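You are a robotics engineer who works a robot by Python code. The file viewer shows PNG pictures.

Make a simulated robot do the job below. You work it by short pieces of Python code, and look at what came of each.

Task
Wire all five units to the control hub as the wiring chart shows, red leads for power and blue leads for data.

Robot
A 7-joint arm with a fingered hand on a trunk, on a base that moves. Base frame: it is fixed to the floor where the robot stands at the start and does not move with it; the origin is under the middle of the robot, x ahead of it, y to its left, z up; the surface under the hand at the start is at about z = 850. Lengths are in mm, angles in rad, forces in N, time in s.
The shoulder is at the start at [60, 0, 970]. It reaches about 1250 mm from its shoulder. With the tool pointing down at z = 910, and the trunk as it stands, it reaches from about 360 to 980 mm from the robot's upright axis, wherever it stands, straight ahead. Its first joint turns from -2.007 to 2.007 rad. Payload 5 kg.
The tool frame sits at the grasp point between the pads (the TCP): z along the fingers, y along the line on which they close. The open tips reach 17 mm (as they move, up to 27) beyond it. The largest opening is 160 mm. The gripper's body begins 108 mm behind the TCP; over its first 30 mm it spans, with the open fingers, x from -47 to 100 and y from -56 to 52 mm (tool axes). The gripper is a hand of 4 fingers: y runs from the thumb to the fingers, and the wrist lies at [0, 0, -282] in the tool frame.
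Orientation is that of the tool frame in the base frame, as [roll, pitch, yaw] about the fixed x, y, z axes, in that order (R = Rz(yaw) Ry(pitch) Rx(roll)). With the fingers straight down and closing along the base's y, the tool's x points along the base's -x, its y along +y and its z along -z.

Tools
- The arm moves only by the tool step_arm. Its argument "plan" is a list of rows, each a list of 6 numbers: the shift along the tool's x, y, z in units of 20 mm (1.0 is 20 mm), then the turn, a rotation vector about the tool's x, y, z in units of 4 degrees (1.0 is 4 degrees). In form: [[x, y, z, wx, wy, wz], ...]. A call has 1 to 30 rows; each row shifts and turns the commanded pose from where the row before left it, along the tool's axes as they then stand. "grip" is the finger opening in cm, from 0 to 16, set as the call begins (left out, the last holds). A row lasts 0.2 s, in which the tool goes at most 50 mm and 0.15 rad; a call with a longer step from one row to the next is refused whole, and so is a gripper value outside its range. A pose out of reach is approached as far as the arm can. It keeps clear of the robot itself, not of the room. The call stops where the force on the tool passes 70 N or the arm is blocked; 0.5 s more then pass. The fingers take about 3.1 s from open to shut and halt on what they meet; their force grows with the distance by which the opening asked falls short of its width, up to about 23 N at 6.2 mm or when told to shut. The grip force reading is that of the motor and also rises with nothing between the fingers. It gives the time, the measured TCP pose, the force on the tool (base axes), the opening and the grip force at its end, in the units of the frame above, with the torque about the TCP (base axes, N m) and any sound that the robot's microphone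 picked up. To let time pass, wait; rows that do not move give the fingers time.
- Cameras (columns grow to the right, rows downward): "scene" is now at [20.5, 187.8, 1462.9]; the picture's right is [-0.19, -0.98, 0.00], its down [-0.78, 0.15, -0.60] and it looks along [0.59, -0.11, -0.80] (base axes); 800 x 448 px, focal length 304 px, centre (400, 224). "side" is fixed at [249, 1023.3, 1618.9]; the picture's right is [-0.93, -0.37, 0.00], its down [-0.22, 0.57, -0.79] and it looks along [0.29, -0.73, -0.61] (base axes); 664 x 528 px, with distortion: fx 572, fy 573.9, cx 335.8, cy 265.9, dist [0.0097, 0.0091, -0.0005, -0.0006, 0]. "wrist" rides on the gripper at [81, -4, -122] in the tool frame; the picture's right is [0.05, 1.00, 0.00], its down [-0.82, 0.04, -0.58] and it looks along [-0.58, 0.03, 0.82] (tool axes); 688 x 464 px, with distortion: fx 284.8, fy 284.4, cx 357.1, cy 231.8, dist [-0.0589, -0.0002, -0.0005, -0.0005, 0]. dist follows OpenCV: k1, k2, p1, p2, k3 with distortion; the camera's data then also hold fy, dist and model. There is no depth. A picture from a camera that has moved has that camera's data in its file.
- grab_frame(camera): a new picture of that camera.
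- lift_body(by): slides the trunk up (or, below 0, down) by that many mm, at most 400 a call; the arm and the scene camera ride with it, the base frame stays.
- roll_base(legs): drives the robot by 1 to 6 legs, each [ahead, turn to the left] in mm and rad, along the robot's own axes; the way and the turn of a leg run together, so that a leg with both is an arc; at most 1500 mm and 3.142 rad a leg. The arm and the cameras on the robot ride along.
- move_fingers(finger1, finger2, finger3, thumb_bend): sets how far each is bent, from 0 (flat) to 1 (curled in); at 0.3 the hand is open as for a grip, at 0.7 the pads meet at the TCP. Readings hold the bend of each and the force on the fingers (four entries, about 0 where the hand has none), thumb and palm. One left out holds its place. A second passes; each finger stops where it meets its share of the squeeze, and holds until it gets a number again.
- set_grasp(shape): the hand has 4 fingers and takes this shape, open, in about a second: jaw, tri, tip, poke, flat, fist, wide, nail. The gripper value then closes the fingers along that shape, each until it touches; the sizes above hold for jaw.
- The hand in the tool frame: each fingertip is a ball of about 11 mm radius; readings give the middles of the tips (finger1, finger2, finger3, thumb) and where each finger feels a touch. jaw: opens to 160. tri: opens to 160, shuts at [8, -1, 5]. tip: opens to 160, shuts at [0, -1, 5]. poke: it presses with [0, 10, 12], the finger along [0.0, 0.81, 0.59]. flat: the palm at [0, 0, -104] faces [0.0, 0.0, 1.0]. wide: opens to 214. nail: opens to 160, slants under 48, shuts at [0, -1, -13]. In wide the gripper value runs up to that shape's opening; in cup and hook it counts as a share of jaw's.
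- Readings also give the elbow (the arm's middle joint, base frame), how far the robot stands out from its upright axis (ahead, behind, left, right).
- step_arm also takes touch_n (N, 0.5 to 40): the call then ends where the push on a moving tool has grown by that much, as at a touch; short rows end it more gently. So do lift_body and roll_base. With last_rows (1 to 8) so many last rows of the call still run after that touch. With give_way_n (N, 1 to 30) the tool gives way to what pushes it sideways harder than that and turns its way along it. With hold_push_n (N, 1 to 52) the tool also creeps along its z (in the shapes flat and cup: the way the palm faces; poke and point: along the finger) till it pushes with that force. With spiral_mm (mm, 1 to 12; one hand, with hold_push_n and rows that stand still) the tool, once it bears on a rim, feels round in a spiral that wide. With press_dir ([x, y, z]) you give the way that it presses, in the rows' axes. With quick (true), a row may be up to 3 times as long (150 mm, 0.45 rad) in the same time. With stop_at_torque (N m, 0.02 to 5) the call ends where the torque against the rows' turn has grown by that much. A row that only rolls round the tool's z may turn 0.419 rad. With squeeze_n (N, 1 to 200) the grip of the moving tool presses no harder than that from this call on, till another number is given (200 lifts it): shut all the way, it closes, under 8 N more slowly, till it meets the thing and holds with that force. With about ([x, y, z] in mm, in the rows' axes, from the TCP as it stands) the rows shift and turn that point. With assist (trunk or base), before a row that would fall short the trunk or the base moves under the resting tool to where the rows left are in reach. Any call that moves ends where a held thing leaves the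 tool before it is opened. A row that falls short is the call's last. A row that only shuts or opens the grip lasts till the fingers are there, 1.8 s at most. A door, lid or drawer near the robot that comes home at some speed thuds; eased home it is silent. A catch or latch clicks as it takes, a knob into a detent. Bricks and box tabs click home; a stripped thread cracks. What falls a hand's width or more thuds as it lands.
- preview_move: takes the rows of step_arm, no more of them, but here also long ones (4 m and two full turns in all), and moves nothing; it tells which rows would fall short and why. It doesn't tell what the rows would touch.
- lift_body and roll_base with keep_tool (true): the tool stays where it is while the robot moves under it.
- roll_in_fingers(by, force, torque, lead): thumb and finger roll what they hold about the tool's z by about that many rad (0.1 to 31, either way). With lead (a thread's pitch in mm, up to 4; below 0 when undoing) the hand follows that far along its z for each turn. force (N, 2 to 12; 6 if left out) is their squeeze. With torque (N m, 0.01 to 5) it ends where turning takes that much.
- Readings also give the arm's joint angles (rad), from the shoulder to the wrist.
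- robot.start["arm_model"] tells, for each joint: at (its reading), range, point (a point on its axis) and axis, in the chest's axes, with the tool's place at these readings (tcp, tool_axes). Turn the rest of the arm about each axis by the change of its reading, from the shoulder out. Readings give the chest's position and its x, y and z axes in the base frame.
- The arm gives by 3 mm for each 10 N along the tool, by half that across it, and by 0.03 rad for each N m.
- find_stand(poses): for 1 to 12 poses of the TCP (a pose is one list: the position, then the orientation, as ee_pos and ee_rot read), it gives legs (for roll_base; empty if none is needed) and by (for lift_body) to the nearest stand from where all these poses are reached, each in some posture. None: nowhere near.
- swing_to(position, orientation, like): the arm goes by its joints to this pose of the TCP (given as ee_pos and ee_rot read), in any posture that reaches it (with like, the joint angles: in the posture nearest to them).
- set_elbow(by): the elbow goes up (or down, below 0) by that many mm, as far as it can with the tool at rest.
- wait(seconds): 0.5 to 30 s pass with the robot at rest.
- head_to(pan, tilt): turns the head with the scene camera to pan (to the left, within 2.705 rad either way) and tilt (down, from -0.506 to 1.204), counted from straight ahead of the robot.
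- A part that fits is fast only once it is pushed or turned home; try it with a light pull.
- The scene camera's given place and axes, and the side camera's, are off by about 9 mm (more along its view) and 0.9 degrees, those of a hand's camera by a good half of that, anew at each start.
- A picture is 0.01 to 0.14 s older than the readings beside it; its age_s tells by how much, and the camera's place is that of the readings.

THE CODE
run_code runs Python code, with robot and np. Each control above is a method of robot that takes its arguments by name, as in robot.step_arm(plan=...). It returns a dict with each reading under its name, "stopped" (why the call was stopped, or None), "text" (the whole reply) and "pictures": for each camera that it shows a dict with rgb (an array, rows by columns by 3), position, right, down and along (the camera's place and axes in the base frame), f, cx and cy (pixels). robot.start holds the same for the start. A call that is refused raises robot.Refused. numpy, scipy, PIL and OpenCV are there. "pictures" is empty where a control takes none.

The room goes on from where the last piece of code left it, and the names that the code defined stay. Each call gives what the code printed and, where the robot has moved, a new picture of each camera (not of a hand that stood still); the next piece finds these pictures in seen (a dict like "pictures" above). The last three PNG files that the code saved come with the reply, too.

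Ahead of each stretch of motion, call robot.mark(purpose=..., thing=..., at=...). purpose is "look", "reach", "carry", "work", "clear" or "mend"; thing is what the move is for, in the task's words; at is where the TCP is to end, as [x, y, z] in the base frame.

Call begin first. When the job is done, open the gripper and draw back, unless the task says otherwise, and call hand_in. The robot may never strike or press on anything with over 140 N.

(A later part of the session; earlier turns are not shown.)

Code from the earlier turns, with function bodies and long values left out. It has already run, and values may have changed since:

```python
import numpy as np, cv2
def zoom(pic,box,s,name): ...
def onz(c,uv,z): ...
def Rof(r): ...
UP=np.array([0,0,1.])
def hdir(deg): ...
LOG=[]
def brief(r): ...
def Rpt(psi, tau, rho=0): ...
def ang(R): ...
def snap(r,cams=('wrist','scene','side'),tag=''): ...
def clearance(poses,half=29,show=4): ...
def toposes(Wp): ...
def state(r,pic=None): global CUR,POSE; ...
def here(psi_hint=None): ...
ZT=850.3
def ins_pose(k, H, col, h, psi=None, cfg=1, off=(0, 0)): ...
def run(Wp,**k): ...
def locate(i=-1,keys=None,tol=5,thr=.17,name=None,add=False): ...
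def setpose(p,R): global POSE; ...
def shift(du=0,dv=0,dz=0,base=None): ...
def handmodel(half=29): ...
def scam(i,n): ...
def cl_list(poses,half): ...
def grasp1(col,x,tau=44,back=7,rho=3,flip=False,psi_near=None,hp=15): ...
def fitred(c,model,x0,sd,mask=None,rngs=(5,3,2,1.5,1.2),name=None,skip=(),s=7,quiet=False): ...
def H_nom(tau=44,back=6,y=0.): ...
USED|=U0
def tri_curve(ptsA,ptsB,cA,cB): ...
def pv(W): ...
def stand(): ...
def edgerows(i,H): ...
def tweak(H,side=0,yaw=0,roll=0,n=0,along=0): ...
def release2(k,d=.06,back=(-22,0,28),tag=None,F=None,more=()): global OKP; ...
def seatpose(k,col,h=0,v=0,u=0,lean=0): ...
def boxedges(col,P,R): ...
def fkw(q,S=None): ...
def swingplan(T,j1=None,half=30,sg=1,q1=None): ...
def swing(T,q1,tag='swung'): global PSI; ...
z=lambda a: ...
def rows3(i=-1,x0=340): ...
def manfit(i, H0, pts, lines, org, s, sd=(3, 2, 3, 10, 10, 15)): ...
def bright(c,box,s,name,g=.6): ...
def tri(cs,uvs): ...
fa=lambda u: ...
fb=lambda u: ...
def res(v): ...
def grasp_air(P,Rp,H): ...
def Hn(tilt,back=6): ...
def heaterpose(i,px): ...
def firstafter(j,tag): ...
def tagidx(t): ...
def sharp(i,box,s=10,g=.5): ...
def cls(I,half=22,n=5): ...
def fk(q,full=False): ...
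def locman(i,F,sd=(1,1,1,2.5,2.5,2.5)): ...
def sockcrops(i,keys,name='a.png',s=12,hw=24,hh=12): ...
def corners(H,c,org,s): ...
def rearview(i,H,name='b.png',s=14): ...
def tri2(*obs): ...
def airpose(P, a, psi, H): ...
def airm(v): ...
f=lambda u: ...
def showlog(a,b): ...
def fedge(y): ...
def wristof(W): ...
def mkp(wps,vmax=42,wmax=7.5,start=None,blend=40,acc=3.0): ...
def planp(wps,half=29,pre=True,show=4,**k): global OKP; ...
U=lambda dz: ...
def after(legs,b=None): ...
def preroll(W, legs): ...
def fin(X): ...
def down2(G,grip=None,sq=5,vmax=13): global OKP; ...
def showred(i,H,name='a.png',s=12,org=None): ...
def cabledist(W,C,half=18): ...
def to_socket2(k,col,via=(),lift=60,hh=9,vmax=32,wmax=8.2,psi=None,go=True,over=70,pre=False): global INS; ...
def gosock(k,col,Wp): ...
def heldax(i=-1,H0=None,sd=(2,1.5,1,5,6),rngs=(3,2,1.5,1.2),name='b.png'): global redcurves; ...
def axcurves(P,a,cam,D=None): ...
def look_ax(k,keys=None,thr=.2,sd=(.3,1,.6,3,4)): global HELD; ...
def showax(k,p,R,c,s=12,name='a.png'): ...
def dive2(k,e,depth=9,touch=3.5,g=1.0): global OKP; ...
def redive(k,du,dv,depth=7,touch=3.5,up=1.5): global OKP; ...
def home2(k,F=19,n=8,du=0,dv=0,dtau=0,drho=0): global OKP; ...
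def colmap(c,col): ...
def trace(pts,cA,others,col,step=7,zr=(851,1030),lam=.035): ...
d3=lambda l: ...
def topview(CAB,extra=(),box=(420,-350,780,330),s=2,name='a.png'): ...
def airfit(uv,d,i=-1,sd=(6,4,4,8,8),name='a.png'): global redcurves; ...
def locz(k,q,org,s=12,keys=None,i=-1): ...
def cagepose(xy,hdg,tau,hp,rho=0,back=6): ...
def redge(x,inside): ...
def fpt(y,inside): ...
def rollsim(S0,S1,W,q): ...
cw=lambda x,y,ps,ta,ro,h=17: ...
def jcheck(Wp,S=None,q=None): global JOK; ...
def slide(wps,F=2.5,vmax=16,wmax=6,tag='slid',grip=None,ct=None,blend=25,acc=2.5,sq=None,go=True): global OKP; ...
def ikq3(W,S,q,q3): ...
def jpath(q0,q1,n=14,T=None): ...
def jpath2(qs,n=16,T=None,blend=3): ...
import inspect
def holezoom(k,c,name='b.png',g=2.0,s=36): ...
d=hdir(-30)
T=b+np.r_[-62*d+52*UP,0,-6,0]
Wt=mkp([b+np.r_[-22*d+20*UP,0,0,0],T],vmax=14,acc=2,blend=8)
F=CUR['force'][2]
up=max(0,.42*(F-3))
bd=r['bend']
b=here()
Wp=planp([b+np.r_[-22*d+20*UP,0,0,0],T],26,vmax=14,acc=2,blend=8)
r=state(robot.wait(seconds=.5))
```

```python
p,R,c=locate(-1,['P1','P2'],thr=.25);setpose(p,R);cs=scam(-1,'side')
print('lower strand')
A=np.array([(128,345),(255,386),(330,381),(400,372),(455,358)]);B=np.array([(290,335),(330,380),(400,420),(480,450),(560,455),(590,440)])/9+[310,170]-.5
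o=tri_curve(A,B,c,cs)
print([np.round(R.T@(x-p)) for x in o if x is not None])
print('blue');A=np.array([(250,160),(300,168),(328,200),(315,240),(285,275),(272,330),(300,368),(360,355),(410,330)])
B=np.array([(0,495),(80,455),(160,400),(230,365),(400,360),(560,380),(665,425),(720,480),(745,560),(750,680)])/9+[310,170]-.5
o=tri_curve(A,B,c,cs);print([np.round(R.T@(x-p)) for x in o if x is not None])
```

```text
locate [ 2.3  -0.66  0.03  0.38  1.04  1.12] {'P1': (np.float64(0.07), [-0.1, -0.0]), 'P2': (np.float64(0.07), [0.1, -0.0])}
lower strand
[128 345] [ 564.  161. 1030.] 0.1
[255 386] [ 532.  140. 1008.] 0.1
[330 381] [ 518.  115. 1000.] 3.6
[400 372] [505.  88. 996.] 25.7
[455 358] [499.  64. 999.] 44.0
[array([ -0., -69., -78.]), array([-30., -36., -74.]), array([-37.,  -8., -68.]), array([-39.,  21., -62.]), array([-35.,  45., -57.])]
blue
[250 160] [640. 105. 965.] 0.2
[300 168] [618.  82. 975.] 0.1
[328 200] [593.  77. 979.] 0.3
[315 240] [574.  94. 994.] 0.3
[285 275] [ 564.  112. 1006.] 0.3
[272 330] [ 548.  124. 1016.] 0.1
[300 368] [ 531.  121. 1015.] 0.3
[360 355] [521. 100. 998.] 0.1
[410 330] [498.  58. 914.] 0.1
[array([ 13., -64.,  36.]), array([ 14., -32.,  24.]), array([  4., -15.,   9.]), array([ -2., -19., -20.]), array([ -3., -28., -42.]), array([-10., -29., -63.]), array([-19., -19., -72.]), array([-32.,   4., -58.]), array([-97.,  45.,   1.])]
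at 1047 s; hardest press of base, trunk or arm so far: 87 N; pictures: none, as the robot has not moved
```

```python
b=here();V=lambda *a:np.r_[a,np.zeros(6-len(a))]
W1=planp([b+V(14,-26,16)],26,vmax=12,acc=1.5)
W2=mkp([b+V(16,-60,32),b+V(2,-125,34)],start=W1[-1],vmax=14,acc=1.5,blend=15);jcheck(np.vstack([W1,W2[1:]]));clearance(toposes(W2),26,4);print(pv(np.vstack([W1,W2[1:]])))
robot.mark(purpose='mend',thing='red lead off the thumb',at=W2[-1][:3].round().tolist())
if JOK:
    r=run(W1,pics=False);
    W2=mkp([b+V(16,-60,32),b+V(2,-125,34)],vmax=14,acc=1.5,blend=15)
    r=run(W2,tag='unhook',touch_n=3);zoom(LOG[-1]['side'],(280,120,480,280),6,'a.png');zoom(LOG[-1]['wrist'],(0,0,688,464),2,'b.png')
```

```text
clear: plug P4/nail 45.3@4, plug P4/thumb 49.0@3, hub/nail 52.0@0, plug lD/f3 52.5@0
4 rows; every row is in reach
q1 1.47..1.74 q2 0.64..0.65 q3 -0.19..-0.04 q4max 1.59 q5 2.06..2.19 |q6|min 0.32 q7 -0.46..-0.16 err 0.000 chest 0.10 end [ 1.74  0.64 -0.04  1.51  2.19 -0.32 -0.46] 
clear: plug P4/nail 45.3@0, plug P4/thumb 49.1@0, plug P5/nail 60.3@7, plug P4/f2 63.7@0
every row is in reach
t 1048.4 stop None pos [ 590.9   44.5 1000.7] psi/tau/roll [149.9  48.6   3.9] F [ 0.  -0.5  0.2] open 143.1 gf 0.1
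  bend [0.0, 0.64, 0.03, 0.63] ff [0.0, 0.0, 0.0, 0.0, 0.0, 0.0] tips [0.2, 23.3, 6.4] [0.6, -26.8, 4.2] q [ 1.55  0.65 -0.12  1.53  2.12 -0.37 -0.27]
  miss [ 1.81  3.77  1.39  0.31  0.17 -0.2 ] []
t 1053.0 stop None pos [ 577.9  -55.5 1016.7] psi/tau/roll [149.9  48.6   3.9] F [0.6 0.  0.5] open 143.1 gf 0.0
  bend [0.0, 0.64, 0.03, 0.63] ff [0.0, 0.0, 0.1, 0.0, 0.0, 0.0] tips [0.2, 23.3, 6.4] [0.6, -26.8, 4.2] q [ 1.75  0.63 -0.03  1.52  2.16 -0.32 -0.44]
  miss [-1.81  0.84 -0.55  0.32  0.13 -0.26] []
at 1053 s; hardest press of base, trunk or arm so far: 87 N; pictures: scene, wrist, side, a.png, b.png
```

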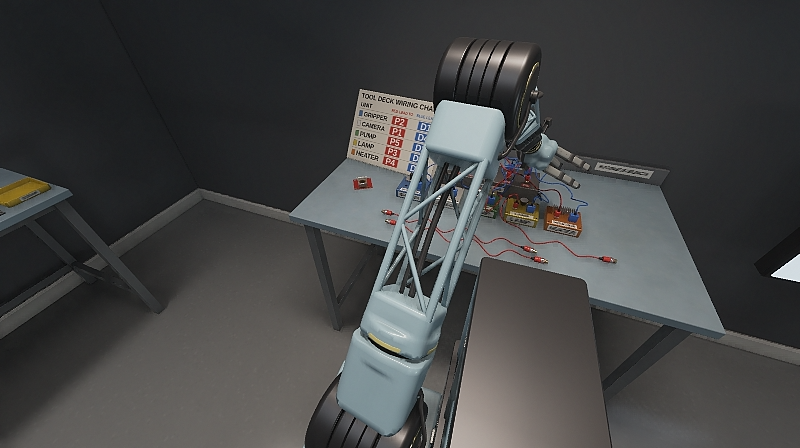

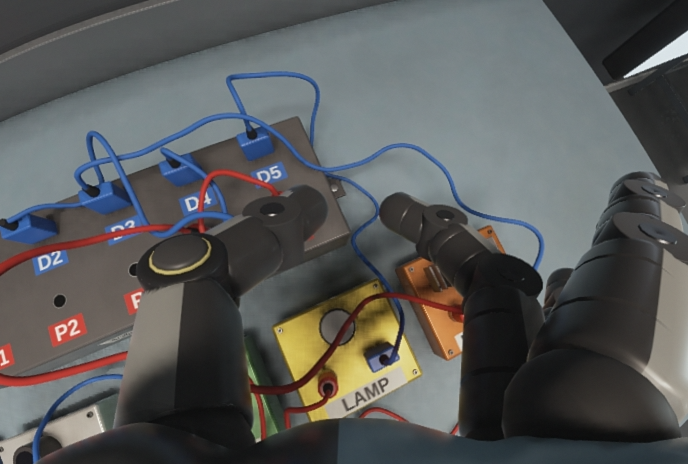

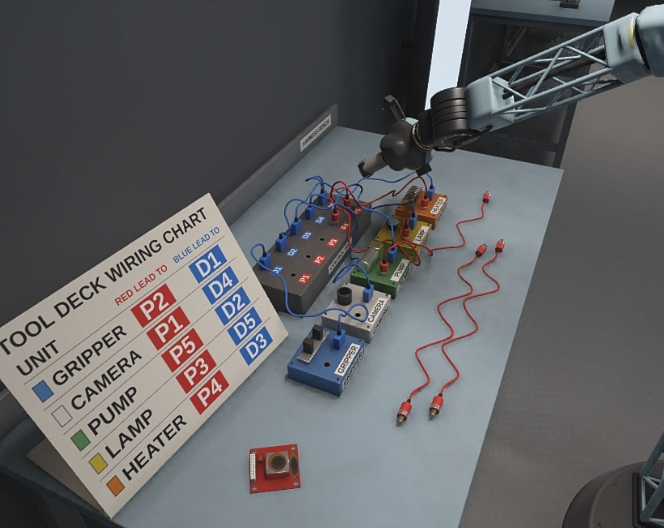

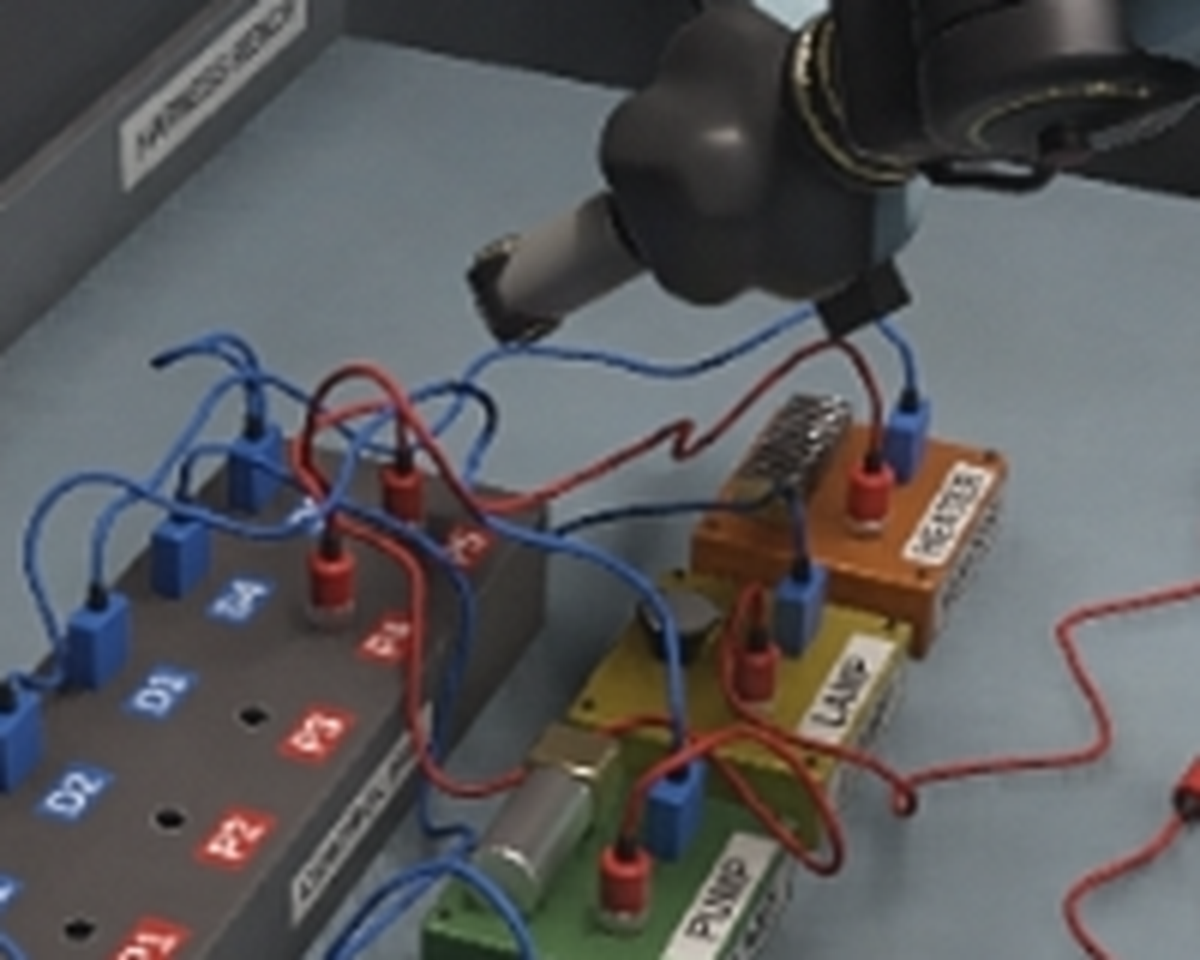

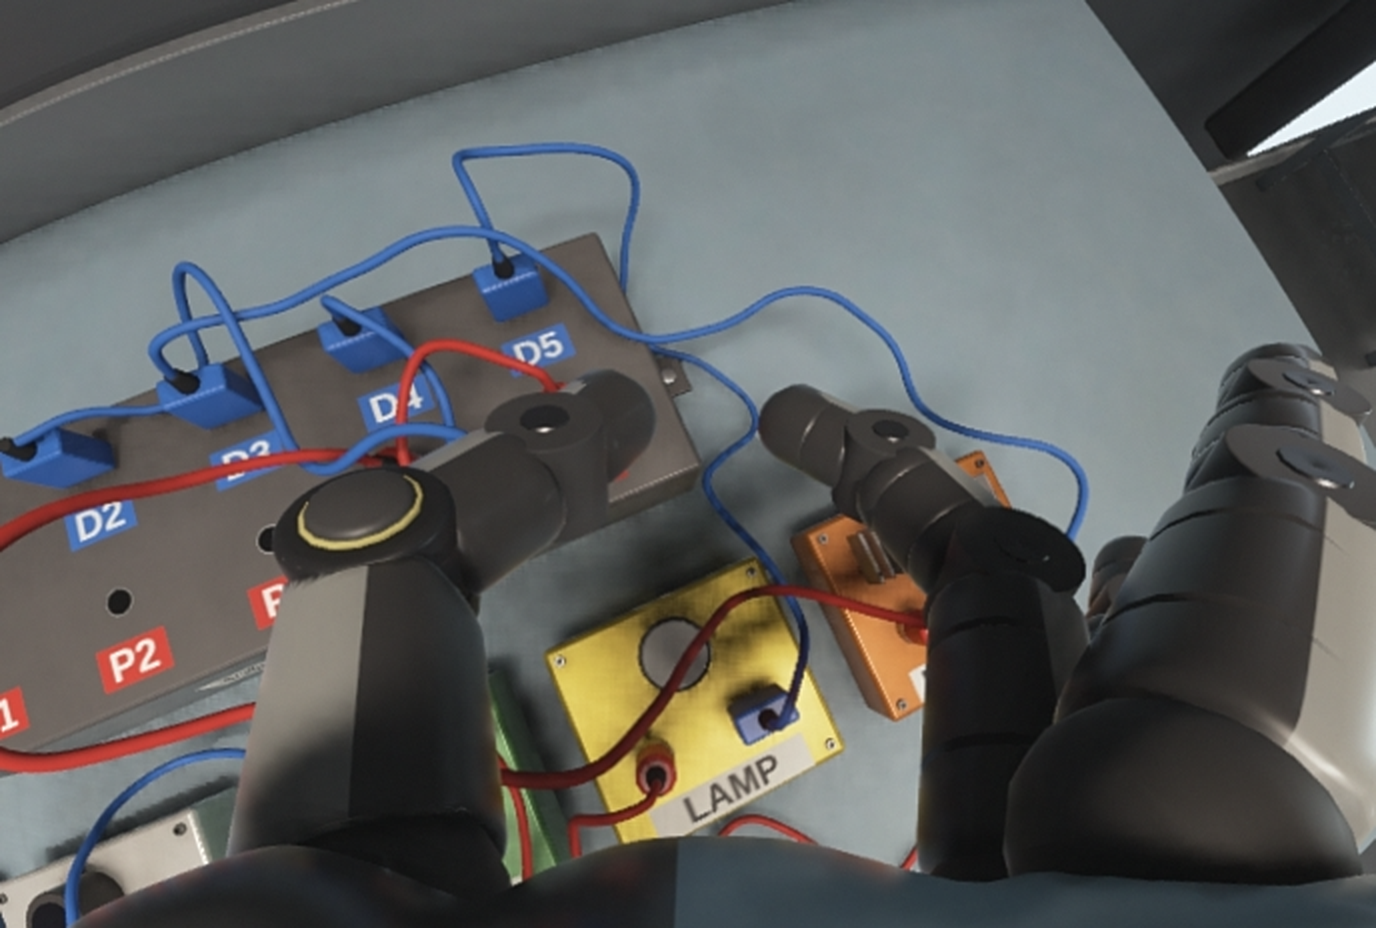

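```python
print([(i,d['tag']) for i,d in enumerate(LOG) if i>275])
zoom(LOG[-1]['side'],(380,170,540,300),8,'a.png');zoom(LOG[-1]['scene'],(480,190,640,280),8,'b.png')
```

```text
[(276, 'home hP'), (277, 'clear hP'), (278, 'rolled'), (279, 'hover'), (280, 'down'), (281, 'slid'), (282, 'edge'), (283, 'firm'), (284, 'hover pP'), (285, 'near pP'), (286, 'in pP'), (287, 'in pP'), (288, 'home pP'), (289, 'clear pP'), (290, 'over hanging plug'), (291, 'beside plug'), (292, 'drawn down'), (293, 'hanging'), (294, 'hanging'), (295, 'by hanging plug'), (296, 'by hanging plug'), (297, 'around plug'), (298, 'around plug'), (299, 'firm'), (300, 'hover P5'), (301, 'near P5'), (302, 'in P5'), (303, 'home P5'), (304, 'home P5'), (305, 'clear P5'), (306, 'over R5a'), (307, 'over R5a'), (308, 'down'), (309, 'slid'), (310, 'rolled'), (311, 'slid'), (312, 'over R5a'), (313, 'down'), (314, 'caged'), (315, 'slid'), (316, 'slid'), (317, 'slid'), (318, 'rolled'), (319, 'slid'), (320, 'elbow'), (321, 'edge'), (322, 'firm'), (323, 'firm'), (324, 'firm'), (325, 'firm'), (326, 'behind hD'), (327, 'refit'), (328, 'above P4'), (329, 'hover P4'), (330, 'near P4'), (331, 'in P4'), (332, 'home P4'), (333, 'regrip P4'), (334, 'firm'), (335, 'home P4'), (336, 'clear P4'), (337, 'rest'), (338, 'unhook')]
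at 1053 s; hardest press of base, trunk or arm so far: 87 N; pictures: a.png, b.png
```

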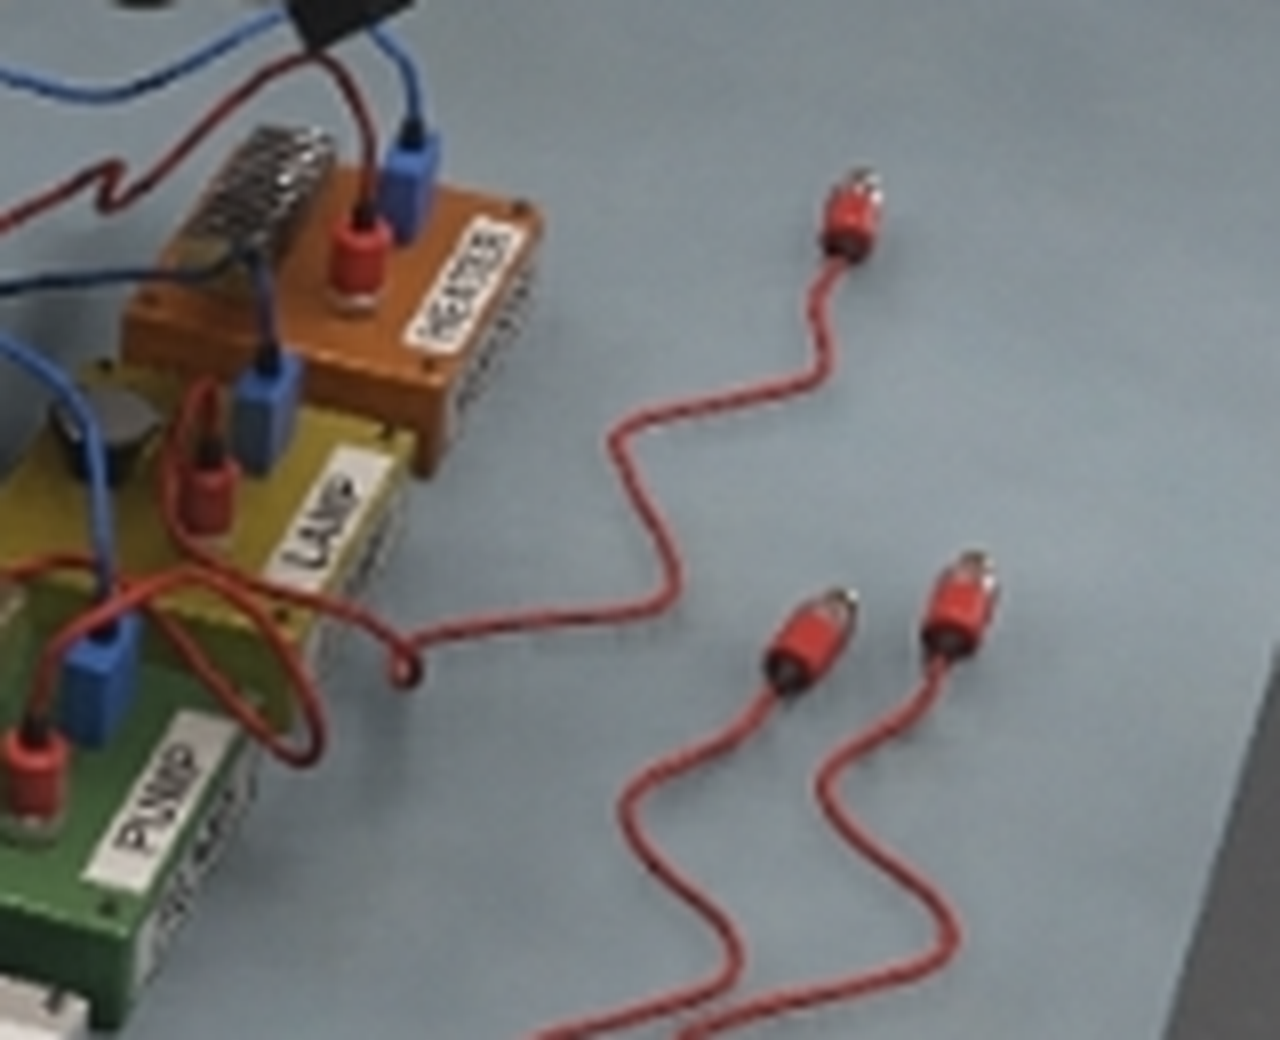

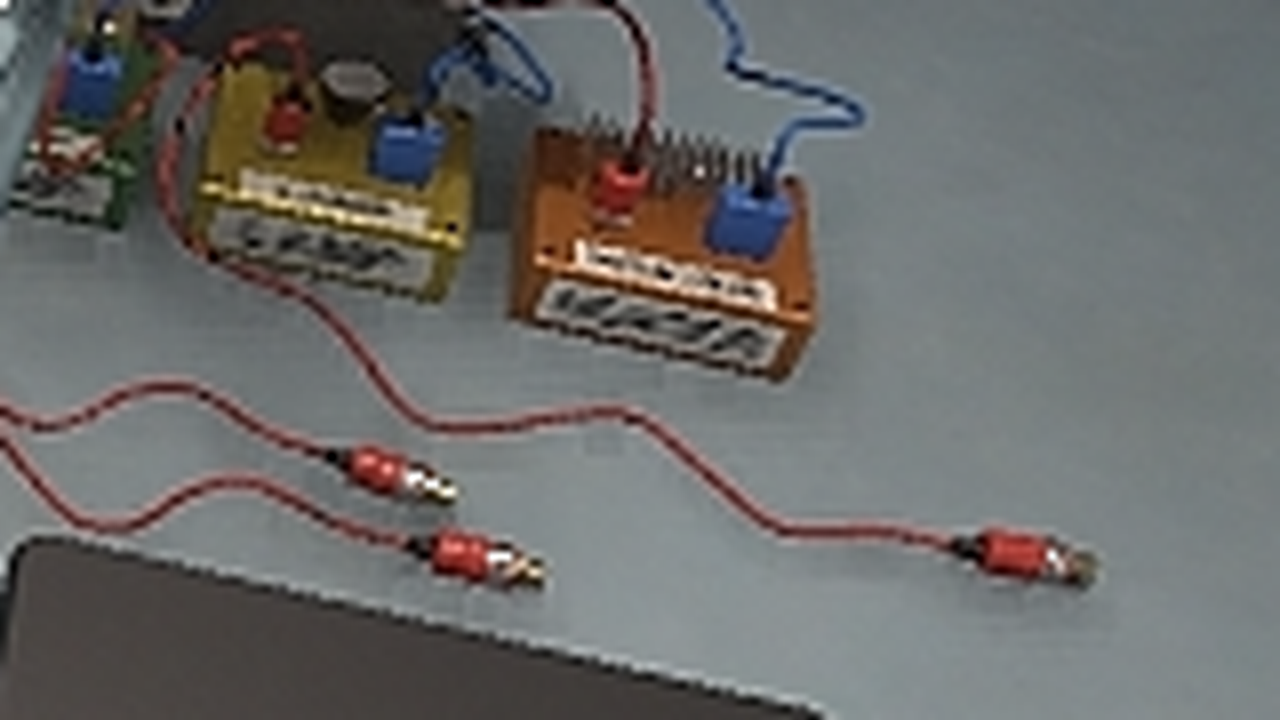

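```python
for i in list(range(278,285))+list(range(318,323)):
    r=LOG[i]['r'];print(i,LOG[i]['tag'],r['robot x, y, heading'],r['chest position'][2],np.round(r['ee_pos']),np.round(ang(Rof(r))),np.round(r['joint angles'],2),r['opening'])
cs=scam(-1,'side');csn=scam(-1,'scene')
print(onz(cs,np.array([850,215])/8+[380,170]-.5,ZT+8),onz(csn,np.array([1020,555])/8+[480,190]-.5,ZT+8))
```

```text
278 rolled [-330.1, 78.2, 1.515] 1041.4 [ 249.  -91. 1020.] [-92. -42.   3.] [ 1.68  0.32  0.13  1.98  2.19 -1.04 -2.55] 28.1
279 hover [-330.1, 78.1, 1.515] 1041.4 [246. -88. 923.] [-92. -42.   3.] [ 1.65  0.45  0.09  2.05  2.08 -0.93 -2.35] 28.1
280 down [-330.1, 78.1, 1.515] 1041.4 [247. -90. 872.] [-93. -42.   3.] [ 1.63  0.53  0.07  2.05  2.03 -0.88 -2.25] 19.3
281 slid [-330.1, 78.1, 1.515] 1041.4 [210. -88. 869.] [-93. -42.   3.] [ 1.62  0.49  0.06  2.15  2.   -0.86 -2.18] 11.1
282 edge [-330.1, 78.1, 1.515] 1041.4 [203. -88. 863.] [-94. -42.  25.] [ 1.54  0.45 -0.04  2.35  1.45 -0.72 -1.41] 15.7
283 firm [-330.1, 78.1, 1.515] 1041.4 [204. -87. 874.] [-93. -42.  25.] [ 1.54  0.42 -0.04  2.35  1.48 -0.71 -1.45] 130.1
284 hover pP [-330.1, 78.1, 1.515] 1041.2 [486. 140. 931.] [154.  52.   3.] [ 1.23  0.57 -0.13  1.91  1.38 -0.47  0.65] 130.2
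318 rolled [-328.0, -272.6, 1.564] 1041.3 [ 227. -344.  872.] [-92.  -0.   1.] [ 1.78  0.41 -0.01  2.05  0.01  0.66 -0.2 ] 10.0
319 slid [-328.0, -272.7, 1.564] 1041.3 [ 198. -341.  870.] [-93. -42.   4.] [ 1.01  0.53 -0.52  2.17 -0.77  0.72  0.81] 11.9
320 elbow [-328.0, -272.7, 1.564] 1041.3 [ 199. -341.  871.] [-93. -42.   4.] [ 1.18  0.49 -0.31  2.17 -0.89  0.79  0.92] 11.2
321 edge [-328.0, -272.7, 1.564] 1041.2 [ 189. -344.  861.] [-97. -42.  26.] [ 1.06  0.49 -0.39  2.34 -1.33  0.67  1.68] 15.4
322 firm [-328.0, -272.7, 1.564] 1041.2 [ 190. -343.  872.] [-97. -42.  26.] [ 1.06  0.47 -0.39  2.34 -1.31  0.68  1.65] 130.8
[ 351.52 -283.92  858.3 ] [ 353.34 -279.32  858.3 ]
at 1053 s; hardest press of base, trunk or arm so far: 87 N; pictures: none, as the robot has not moved
```

```python
x4=np.array([352,-281,-97.]);HN=tweak(H_nom(-38,6,-1),yaw=-3)
for L in(-260,-230,-200,-170):
    b1=after([[L,0]]);S=np.r_[b1[:2]+stand()[:2]-np.array(CUR['robot x, y, heading'][:2]),stand()[2],b1[2]]
    h=here()+np.r_[b1[:2]-np.array(CUR['robot x, y, heading'][:2]),0,0,0,0]
    G=grasp1('R',x4,tau=42,flip=True,hp=16.5,back=6.5,psi_near=-93);print('L',L,'base',b1.round(1))
    W=mkp([G+U(120),G+U(50),G],start=h);Q=jcheck(W,S)
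    E_=fpt(-240,11);G2=grasp1('R',[E_[0],E_[1],-94.3],tau=42,flip=True,hp=16.5,back=6.5,psi_near=-93);G3=G2+[-7,0,-6,0,0,23]
    W=mkp([G2,G3,G3+U(12)],start=G);Q=jcheck(W,S,Q[-1])
    for ps in(-20,-30):
        I=ins_pose('P3',HN,'R',9,psi=ps);W=mkp([G3+U(100),I+U(130),I+U(-19)],start=G3+U(12));print('  ',ps,end=' ');jcheck(W,S,Q[-1])
```

```text
L -260 base [-322.7 -102.2    1.6]
q1 1.76..2.00 q2 0.58..0.72 q3 -0.02..0.40 q4max 1.73 q5 2.00..2.37 |q6|min 0.32 q7 -2.47..-0.45 err 0.000 chest 0.23 end [ 1.88  0.72  0.35  1.73  2.   -1.13 -2.32]   <-- CHEST
q1 1.82..1.88 q2 0.42..0.72 q3 0.30..0.36 q4max 2.37 q5 1.50..2.00 |q6|min 0.88 q7 -2.32..-1.44 err 0.000 chest 0.19 end [ 1.82  0.42  0.3   2.37  1.5  -0.88 -1.44]   <-- CHEST
   -20 q1 1.36..1.85 q2 0.25..0.82 q3 0.15..0.41 q4max 2.37 q5 1.50..2.06 |q6|min 0.61 q7 -1.69..0.14 err 0.000 chest 0.10 end [ 1.36  0.82  0.15  1.39  1.71 -0.61  0.14] 
   -30 q1 1.35..1.85 q2 0.25..0.88 q3 0.21..0.40 q4max 2.37 q5 1.50..2.01 |q6|min 0.81 q7 -1.68..0.15 err 0.000 chest 0.10 end [ 1.35  0.88  0.21  1.29  1.78 -0.81  0.15] 
L -230 base [-322.2  -72.2    1.6]
q1 1.76..2.00 q2 0.58..0.72 q3 -0.02..0.37 q4max 1.72 q5 2.00..2.40 |q6|min 0.32 q7 -2.51..-0.45 err 0.000 chest 0.24 end [ 1.89  0.72  0.31  1.72  2.   -1.09 -2.35]   <-- CHEST
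q1 1.84..1.89 q2 0.42..0.72 q3 0.25..0.32 q4max 2.37 q5 1.44..2.00 |q6|min 0.83 q7 -2.35..-1.45 err 0.000 chest 0.20 end [ 1.84  0.42  0.25  2.37  1.44 -0.83 -1.45]   <-- CHEST
   -20 q1 1.35..1.86 q2 0.24..0.81 q3 0.09..0.37 q4max 2.37 q5 1.44..2.07 |q6|min 0.55 q7 -1.71..0.14 err 0.000 chest 0.10 end [ 1.35  0.81  0.09  1.42  1.72 -0.55  0.14] 
   -30 q1 1.36..1.86 q2 0.25..0.86 q3 0.16..0.36 q4max 2.37 q5 1.44..2.02 |q6|min 0.76 q7 -1.70..0.16 err 0.000 chest 0.10 end [ 1.36  0.86  0.16  1.33  1.79 -0.76  0.16] 
L -200 base [-321.8  -42.2    1.6]
q1 1.76..2.00 q2 0.58..0.72 q3 -0.02..0.33 q4max 1.71 q5 2.00..2.42 |q6|min 0.32 q7 -2.55..-0.45 err 0.000 chest 0.24 end [ 1.91  0.72  0.28  1.71  2.   -1.05 -2.39]   <-- CHEST
q1 1.86..1.91 q2 0.42..0.72 q3 0.20..0.28 q4max 2.37 q5 1.39..2.00 |q6|min 0.79 q7 -2.39..-1.45 err 0.000 chest 0.21 end [ 1.86  0.42  0.2   2.37  1.39 -0.79 -1.45]   <-- CHEST
   -20 q1 1.35..1.88 q2 0.24..0.79 q3 0.02..0.32 q4max 2.37 q5 1.39..2.09 |q6|min 0.49 q7 -1.73..0.15 err 0.000 chest 0.11 end [ 1.35  0.79  0.02  1.45  1.73 -0.49  0.15] 
   -30 q1 1.36..1.88 q2 0.25..0.84 q3 0.11..0.31 q4max 2.37 q5 1.39..2.03 |q6|min 0.70 q7 -1.71..0.16 err 0.000 chest 0.11 end [ 1.36  0.84  0.11  1.36  1.8  -0.7   0.16] 
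L -170 base [-321.3  -12.2    1.6]
q1 1.76..2.00 q2 0.58..0.72 q3 -0.02..0.30 q4max 1.70 q5 2.01..2.45 |q6|min 0.32 q7 -2.59..-0.45 err 0.000 chest 0.24 end [ 1.92  0.72  0.23  1.7   2.01 -1.01 -2.43]   <-- CHEST
q1 1.87..1.92 q2 0.42..0.72 q3 0.14..0.23 q4max 2.36 q5 1.33..2.01 |q6|min 0.74 q7 -2.43..-1.45 err 0.000 chest 0.22 end [ 1.88  0.42  0.14  2.36  1.33 -0.74 -1.45]   <-- CHEST
   -20 q1 1.32..1.88 q2 0.25..0.78 q3 -0.08..0.27 q4max 2.36 q5 1.33..2.12 |q6|min 0.41 q7 -1.75..0.14 err 0.000 chest 0.12 end [ 1.32  0.78 -0.08  1.47  1.76 -0.41  0.14] 
   -30 q1 1.36..1.88 q2 0.25..0.82 q3 0.04..0.26 q4max 2.36 q5 1.33..2.05 |q6|min 0.64 q7 -1.73..0.15 err 0.000 chest 0.12 end [ 1.36  0.82  0.04  1.39  1.82 -0.64  0.15]
at 1053 s; hardest press of base, trunk or arm so far: 87 N; pictures: none, as the robot has not moved
```

```python
for L in(-290,-260):
  for q3 in(0,-.12):
    b1=after([[L,0]]);S=np.r_[b1[:2]+stand()[:2]-np.array(CUR['robot x, y, heading'][:2]),stand()[2],b1[2]]
    G=grasp1('R',x4,tau=42,flip=True,hp=16.5,back=6.5,psi_near=-93);print('L',L,'q3',q3)
    q,e_=ikq3(G+U(110),S,[1.65,.55,0,1.8,2.1,-1,-2.4],q3);print(np.round(q,2),e_)
    W=mkp([G],start=G+U(110));Q=jcheck(W,S,q)
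    E_=fpt(-240,11);G2=grasp1('R',[E_[0],E_[1],-94.3],tau=42,flip=True,hp=16.5,back=6.5,psi_near=-93);G3=G2+[-7,0,-6,0,0,23]
    W=mkp([G2,G3,G3+U(12)],start=G);Q=jcheck(W,S,Q[-1])
    for ps in(-20,-30):
        I=ins_pose('P3',HN,'R',9,psi=ps);W=mkp([G3+U(100),I+U(130),I+U(-19)],start=G3+U(12));print('  ',ps,end=' ');jcheck(W,S,Q[-1])
```

```text
L -290 q3 0
[ 1.58  0.55  0.    1.69  2.3  -1.11 -2.56] 6.753370300146301e-05
q1 1.56..1.58 q2 0.55..0.69 q3 -0.03..0.00 q4max 1.73 q5 2.23..2.30 |q6|min 0.98 q7 -2.56..-2.41 err 0.000 chest 0.00 end [ 1.56  0.69 -0.03  1.73  2.23 -0.98 -2.41] 
q1 1.32..1.56 q2 0.41..0.69 q3 -0.18..-0.03 q4max 2.37 q5 1.62..2.23 |q6|min 0.71 q7 -2.41..-1.44 err 0.000 chest -0.01 end [ 1.32  0.41 -0.18  2.37  1.62 -0.72 -1.44] 
   -20 q1 1.09..1.33 q2 0.24..0.85 q3 -0.23..-0.09 q4max 2.37 q5 1.62..2.37 |q6|min 0.47 q7 -1.72..0.01 err 0.000 chest -0.06 end [ 1.09  0.85 -0.22  1.36  2.05 -0.47  0.01] 
   -30 q1 1.09..1.33 q2 0.24..0.90 q3 -0.20..-0.10 q4max 2.37 q5 1.62..2.33 |q6|min 0.68 q7 -1.71..0.04 err 0.000 chest -0.06 end [ 1.09  0.9  -0.18  1.25  2.13 -0.68  0.04] 
L -290 q3 -0.12
[ 1.49  0.56 -0.12  1.69  2.35 -1.07 -2.6 ] 7.275112873559529e-05
q1 1.47..1.49 q2 0.56..0.69 q3 -0.14..-0.12 q4max 1.73 q5 2.30..2.35 |q6|min 0.94 q7 -2.60..-2.45 err 0.000 chest -0.05 end [ 1.47  0.69 -0.14  1.73  2.3  -0.94 -2.45] 
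q1 1.17..1.47 q2 0.43..0.69 q3 -0.35..-0.14 q4max 2.37 q5 1.64..2.30 |q6|min 0.64 q7 -2.45..-1.45 err 0.000 chest -0.07 end [ 1.17  0.43 -0.35  2.37  1.64 -0.65 -1.45] 
   -20 q1 1.09..1.17 q2 0.25..0.85 q3 -0.35..-0.22 q4max 2.37 q5 1.64..2.46 |q6|min 0.47 q7 -1.74..0.01 err 0.000 chest -0.10 end [ 1.09  0.85 -0.22  1.36  2.05 -0.47  0.01] 
   -30 q1 1.09..1.17 q2 0.25..0.90 q3 -0.35..-0.18 q4max 2.37 q5 1.64..2.36 |q6|min 0.65 q7 -1.73..0.04 err 0.000 chest -0.10 end [ 1.09  0.9  -0.18  1.25  2.13 -0.68  0.04] 
L -260 q3 0
[ 1.62  0.55  0.    1.68  2.28 -1.08 -2.59] 5.97363636519211e-05
q1 1.60..1.62 q2 0.55..0.69 q3 -0.03..0.00 q4max 1.73 q5 2.21..2.28 |q6|min 0.96 q7 -2.59..-2.43 err 0.000 chest 0.02 end [ 1.6   0.69 -0.03  1.73  2.21 -0.96 -2.43] 
q1 1.38..1.60 q2 0.41..0.69 q3 -0.19..-0.03 q4max 2.37 q5 1.55..2.21 |q6|min 0.68 q7 -2.43..-1.43 err 0.000 chest 0.01 end [ 1.38  0.41 -0.19  2.37  1.55 -0.69 -1.43] 
   -20 q1 1.09..1.38 q2 0.24..0.84 q3 -0.28..-0.09 q4max 2.37 q5 1.55..2.37 |q6|min 0.41 q7 -1.73..0.00 err 0.000 chest -0.05 end [ 1.09  0.84 -0.28  1.39  2.07 -0.41  0.  ] 
   -30 q1 1.09..1.38 q2 0.24..0.88 q3 -0.24..-0.10 q4max 2.37 q5 1.55..2.33 |q6|min 0.62 q7 -1.72..0.03 err 0.000 chest -0.05 end [ 1.09  0.88 -0.24  1.29  2.15 -0.62  0.03] 
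L -260 q3 -0.12
[ 1.53  0.56 -0.12  1.69  2.34 -1.05 -2.62] 7.14327448084764e-05
q1 1.51..1.53 q2 0.56..0.69 q3 -0.14..-0.12 q4max 1.73 q5 2.28..2.34 |q6|min 0.91 q7 -2.62..-2.48 err 0.000 chest -0.02 end [ 1.51  0.69 -0.14  1.73  2.28 -0.91 -2.48] 
q1 1.23..1.51 q2 0.43..0.69 q3 -0.37..-0.14 q4max 2.37 q5 1.57..2.28 |q6|min 0.61 q7 -2.48..-1.43 err 0.000 chest -0.04 end [ 1.23  0.43 -0.37  2.37  1.57 -0.62 -1.43] 
   -20 q1 1.09..1.23 q2 0.25..0.84 q3 -0.37..-0.26 q4max 2.37 q5 1.57..2.49 |q6|min 0.41 q7 -1.75..0.00 err 0.000 chest -0.09 end [ 1.09  0.84 -0.28  1.39  2.07 -0.41  0.  ] 
   -30 q1 1.09..1.23 q2 0.25..0.88 q3 -0.37..-0.24 q4max 2.37 q5 1.57..2.39 |q6|min 0.62 q7 -1.74..0.03 err 0.000 chest -0.09 end [ 1.09  0.88 -0.24  1.29  2.15 -0.62  0.03]
at 1053 s; hardest press of base, trunk or arm so far: 87 N; pictures: none, as the robot has not moved
```

```python
L=-235;b1=after([[L,0]]);S=np.r_[b1[:2]+stand()[:2]-np.array(CUR['robot x, y, heading'][:2]),stand()[2],b1[2]]
G=grasp1('R',x4,tau=42,flip=True,hp=16.5,back=6.5,psi_near=-93)
qh,e_=ikq3(G+U(75),S,[1.65,.55,0,1.8,2.1,-1,-2.4],.08);print(qh.round(2))
q0=np.array(CUR['joint angles']);ps=[fkw(q0+(qh-q0)*f,S) for f in np.linspace(0,1,13)];clearance(ps,26,6)
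N_,Pn,Rs=handmodel(26)
for p_,R_ in ps:
    X=p_+Pn@R_.T;i=(X[:,2]-Rs).argmin();j=[k for k,n in enumerate(N_) if n=='f3'][0];print(p_.round(),ang(R_).round(),'low',N_[i],X[i].round(),'f3',X[j].round())
```

```text
[ 1.71  0.6   0.08  1.7   2.2  -1.05 -2.53]
clear: plug hD/thumb 40.7@5, plug hD/f1 49.4@12, unit h/thumb 57.2@7, unit h/f1 59.6@12, feat h/thumb 59.9@5, feat h/f1 61.9@12
[ 574. -289. 1016.] [150.  49.   4.] low nail [ 596. -269.  996.] f3 [ 487. -381. 1011.]
[ 559. -290. 1005.] [155.  45.  13.] low nail [ 576. -270.  980.] f3 [ 479. -388. 1021.]
[ 542. -290.  994.] [161.  40.  21.] low nail [ 554. -272.  965.] f3 [ 475. -392. 1030.]
[ 525. -289.  985.] [170.  34.  29.] low nail [ 532. -273.  953.] f3 [ 474. -392. 1039.]
[ 507. -288.  976.] [180.  25.  35.] low nail [ 508. -275.  942.] f3 [ 474. -390. 1045.]
[ 489. -287.  968.] [-168.   14.   39.] low nail [ 484. -277.  934.] f3 [ 477. -385. 1049.]
[ 471. -286.  962.] [-155.    2.   40.] low nail [ 459. -279.  928.] f3 [ 480. -377. 1050.]
[ 452. -284.  956.] [-141.  -10.   38.] low nail [ 448. -272.  922.] f3 [ 484. -368. 1047.]
[ 432. -282.  952.] [-129.  -20.   34.] low nail [ 423. -273.  918.] f3 [ 487. -356. 1040.]
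[ 413. -280.  948.] [-118.  -29.   28.] low nail [ 397. -274.  916.] f3 [ 488. -343. 1030.]
[ 393. -277.  946.] [-110.  -35.   21.] low nail [ 372. -274.  917.] f3 [ 486. -329. 1016.]
[ 374. -274.  945.] [-102.  -39.   12.] low nail [ 348. -274.  920.] f3 [ 482. -313. 1000.]
[ 354. -271.  946.] [-96. -42.   3.] low nail [ 324. -275.  925.] f3 [ 473. -298.  982.]
at 1053 s; hardest press of base, trunk or arm so far: 87 N; pictures: none, as the robot has not moved
```

```python
zoom(LOG[-1]['scene'],(520,150,620,240),12,'a.png');zoom(LOG[-1]['side'],(340,160,460,215),10,'b.png')
print(cl_list(toposes([G]),26)[:6])
X=G[:3]+Pn@Rpt(*G[3:]).T
for n in('f1','f3'): print(n,X[[k for k,m in enumerate(N_) if m==n]][::6].round())
```

```text
[(np.float64(-0.4), 'table', 'nail'), (np.float64(3.7), 'unit h', 'f1'), (np.float64(25.0), 'plug hD', 'f1'), (np.float64(44.7), 'feat h', 'f1'), (np.float64(62.6), 'plug hP', 'body'), (np.float64(72.1), 'unit l', 'cam')]
f1 [[ 480. -253.  867.]
 [ 457. -232.  887.]
 [ 416. -200.  915.]]
f3 [[ 473. -298.  907.]
 [ 450. -276.  927.]
 [ 409. -244.  955.]]
at 1053 s; hardest press of base, trunk or arm so far: 87 N; pictures: a.png, b.png
```

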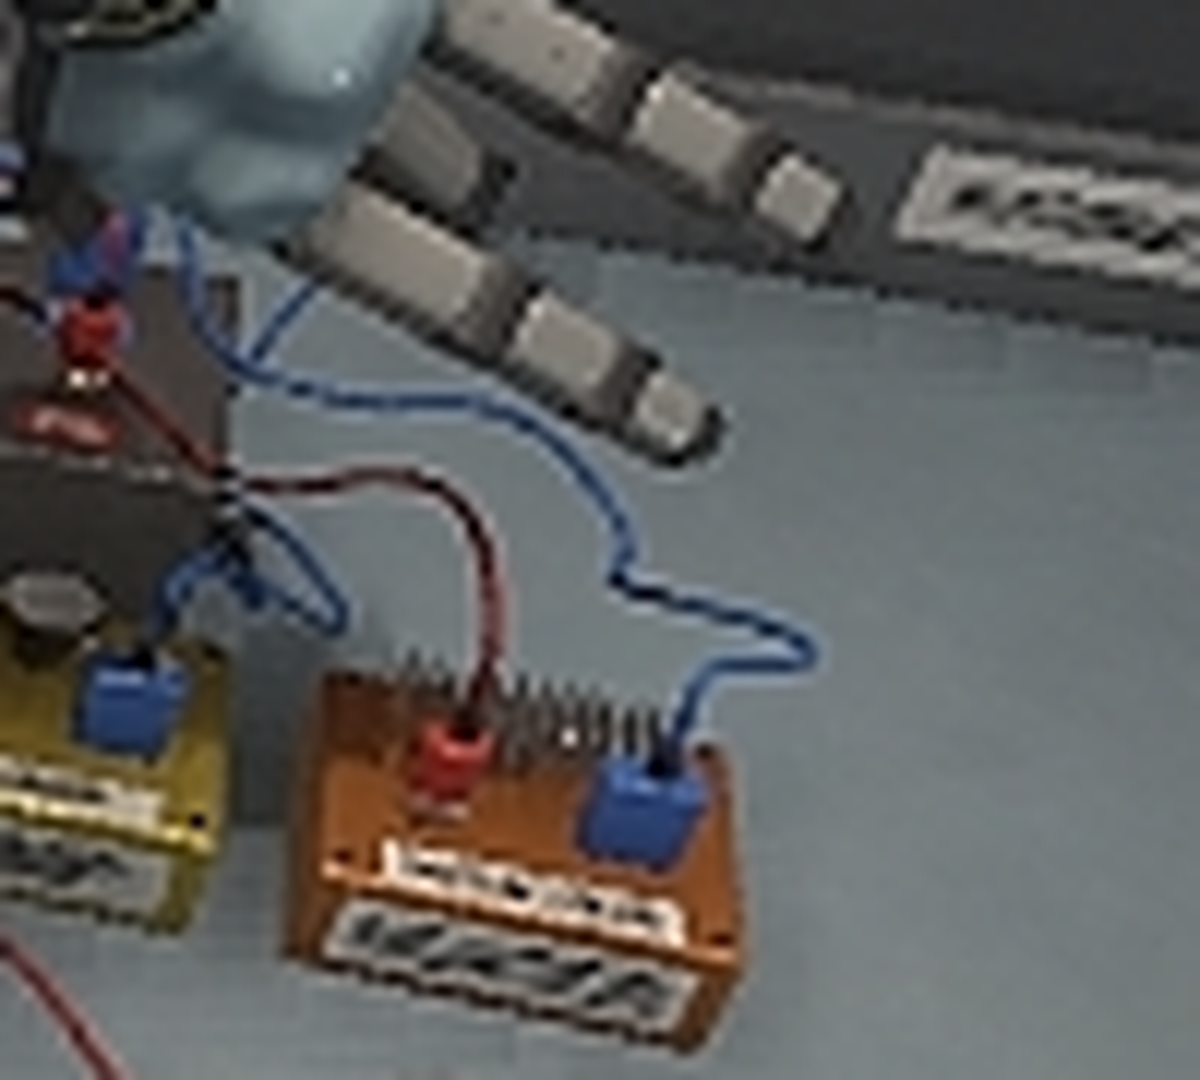

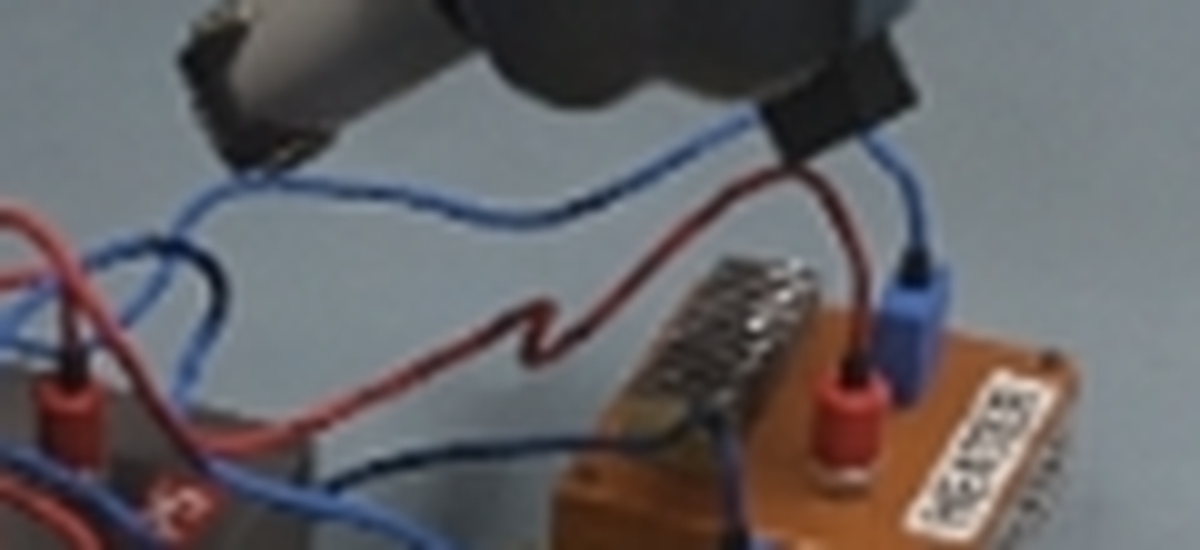

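```python
A=np.array([(670,745),(705,675),(770,660),(815,655),(740,620),(620,575),(600,490),(480,400),(330,395)])/12+[520,150]-.5
B=np.array([(915,250),(910,180),(865,130),(820,100),(760,115),(650,170),(530,218),(400,195),(260,180),(180,230),(130,320)])/10+[340,160]-.5
HB=np.array([x for x in tri_curve(A,B,csn,cs) if x is not None])
for dpsi,rho,tau in((0,3,42),(-8,3,42),(0,10,42),(-8,8,42),(-15,3,42),(0,3,30)):
    G=grasp1('R',x4+[0,0,dpsi],tau=tau,flip=True,hp=16.5,back=6.5,psi_near=-93,rho=rho)
    print(dpsi,rho,tau,[(round(float(a),1),b,c_) for a,b,c_ in cl_list(toposes([G]),20)[:4]],[min([v[0] for v in cabledist(G+U(z_),HB,20).values()]+[25]) for z_ in(0,30,60,90,120)])
x=fitred(csn,lambda x:(np.r_[x[:2],ZT+7.9],hdir(x[2])),x4,[20,20,30],name='a.png',skip=('ringside',),rngs=(3,2,1.5),s=16)
```

```text
[575.33 211.58] [ 475. -179.  925.] 0.0
[578.25 205.75] [ 482. -182.  945.] 0.1
[583.67 204.5 ] [ 558. -222.  903.] 0.1
[587.42 204.08] [ 508. -214.  940.] 0.1
[581.17 201.17] [ 529. -200.  933.] 0.0
[571.17 197.42] [ 556. -174.  924.] 0.1
[569.5  190.33] [ 622. -179.  911.] 0.1
[559.5  182.83] [ 623. -138.  934.] 0.1
[547.   182.42] [523. -75. 987.] 0.1
0 3 42 [(-0.1, 'table', 'nail'), (3.7, 'unit h', 'f1'), (25.0, 'plug hD', 'f1'), (44.7, 'feat h', 'f1')] [25, 25, 25, 25, 25]
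-8 3 42 [(-0.1, 'table', 'nail'), (11.1, 'unit h', 'f1'), (28.0, 'plug hD', 'f1'), (51.4, 'feat h', 'f1')] [25, 25, 25, 25, 25]
0 10 42 [(-2.6, 'table', 'nail'), (11.1, 'unit h', 'f1'), (27.3, 'plug hD', 'f1'), (45.9, 'feat h', 'f1')] [25, 25, 25, 25, 25]
-8 8 42 [(-1.9, 'table', 'nail'), (16.0, 'unit h', 'f1'), (30.3, 'plug hD', 'f1'), (52.7, 'feat h', 'f1')] [25, 25, 25, 25, 25]
-15 3 42 [(-0.1, 'table', 'nail'), (16.2, 'unit h', 'cam'), (28.2, 'plug hD', 'f1'), (38.7, 'plug hP', 'cam')] [25, 25, 25, 25, 25]
0 3 30 [(-0.4, 'table', 'nail'), (17.0, 'unit h', 'f1'), (30.9, 'plug hD', 'f1'), (47.3, 'feat h', 'f1')] [25, 25, 25, 25, 25]
red fit [ 352.42 -279.59  -86.26] n 99 err 0.26
at 1053 s; hardest press of base, trunk or arm so far: 87 N; pictures: a.png
```

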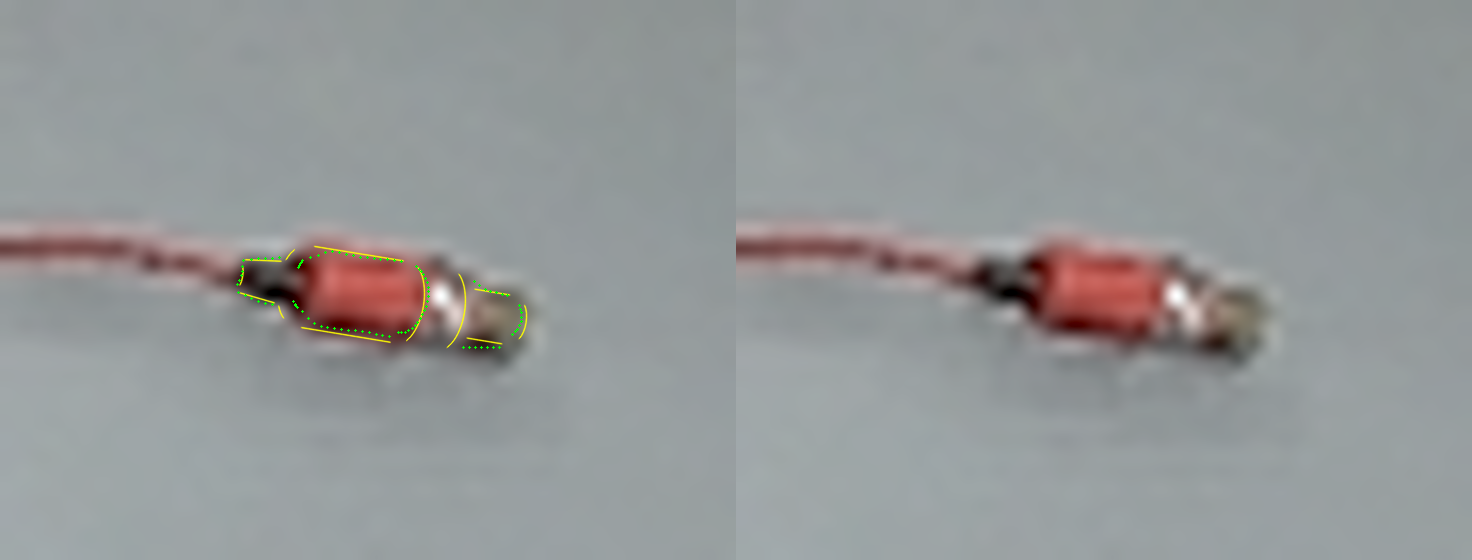

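```python
x4=np.array([352.4,-279.6,-92.]);G=grasp1('R',x4,tau=29,flip=True,hp=16.5,back=6.5,psi_near=-93);print(cl_list(toposes([G]),20)[:4])
robot.mark(purpose='reach',thing="lamp's red lead",at=(G+U(50))[:3].round().tolist())
r=state(robot.roll_base(legs=[[-235,0]]),None);brief(r);print(r['robot x, y, heading']);S=stand()
qh,e_=ikq3(G+U(125),S,[1.65,.55,0,1.8,2.1,-1,-2.4],.08);print(qh.round(2))
q0=np.array(CUR['joint angles']);ps=[fkw(q0+(qh-q0)*f,S) for f in np.linspace(0,1,13)];m=clearance(ps,26,4)
dmin=min(min([v[0] for v in cabledist(np.r_[p_,ang(R_)],HB,26).values()]+[25]) for p_,R_ in ps);print(dmin)
if m>25 and dmin>15 and abs(qh[4])<2.45:
    r=swing(G+U(125),qh)
    Wp=planp([G+U(50)],26,vmax=25,acc=2);jcheck(Wp)
    if JOK: r=run(Wp,tag='over R4a',grip=2.8)
```

```text
[(np.float64(-0.4), 'table', 'nail'), (np.float64(9.8), 'unit h', 'f1'), (np.float64(25.0), 'plug hD', 'f1'), (np.float64(40.7), 'feat h', 'f1')]
t 1054.8 stop None pos [ 572.7 -290.9 1017. ] psi/tau/roll [149.3  48.4   3.8] F [-0.6  0.  -0.7] open 143.1 gf 0.1
  bend [0.0, 0.64, 0.03, 0.63] ff [0.1, 0.0, 0.0, 0.0, 0.0, 0.0] tips [0.2, 23.3, 6.4] [0.6, -26.8, 4.2] q [ 1.75  0.63 -0.03  1.52  2.17 -0.32 -0.44]
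[-324.9, -71.5, 1.552]
[ 1.79  0.48  0.08  1.67  2.48 -0.96 -2.9 ]
clear: plug hD/thumb 79.8@5, plug hD/f1 85.7@12, feat h/thumb 93.6@4, feat h/f1 97.0@12
25
at 1055 s; hardest press of base, trunk or arm so far: 87 N; pictures: scene, wrist, side
```

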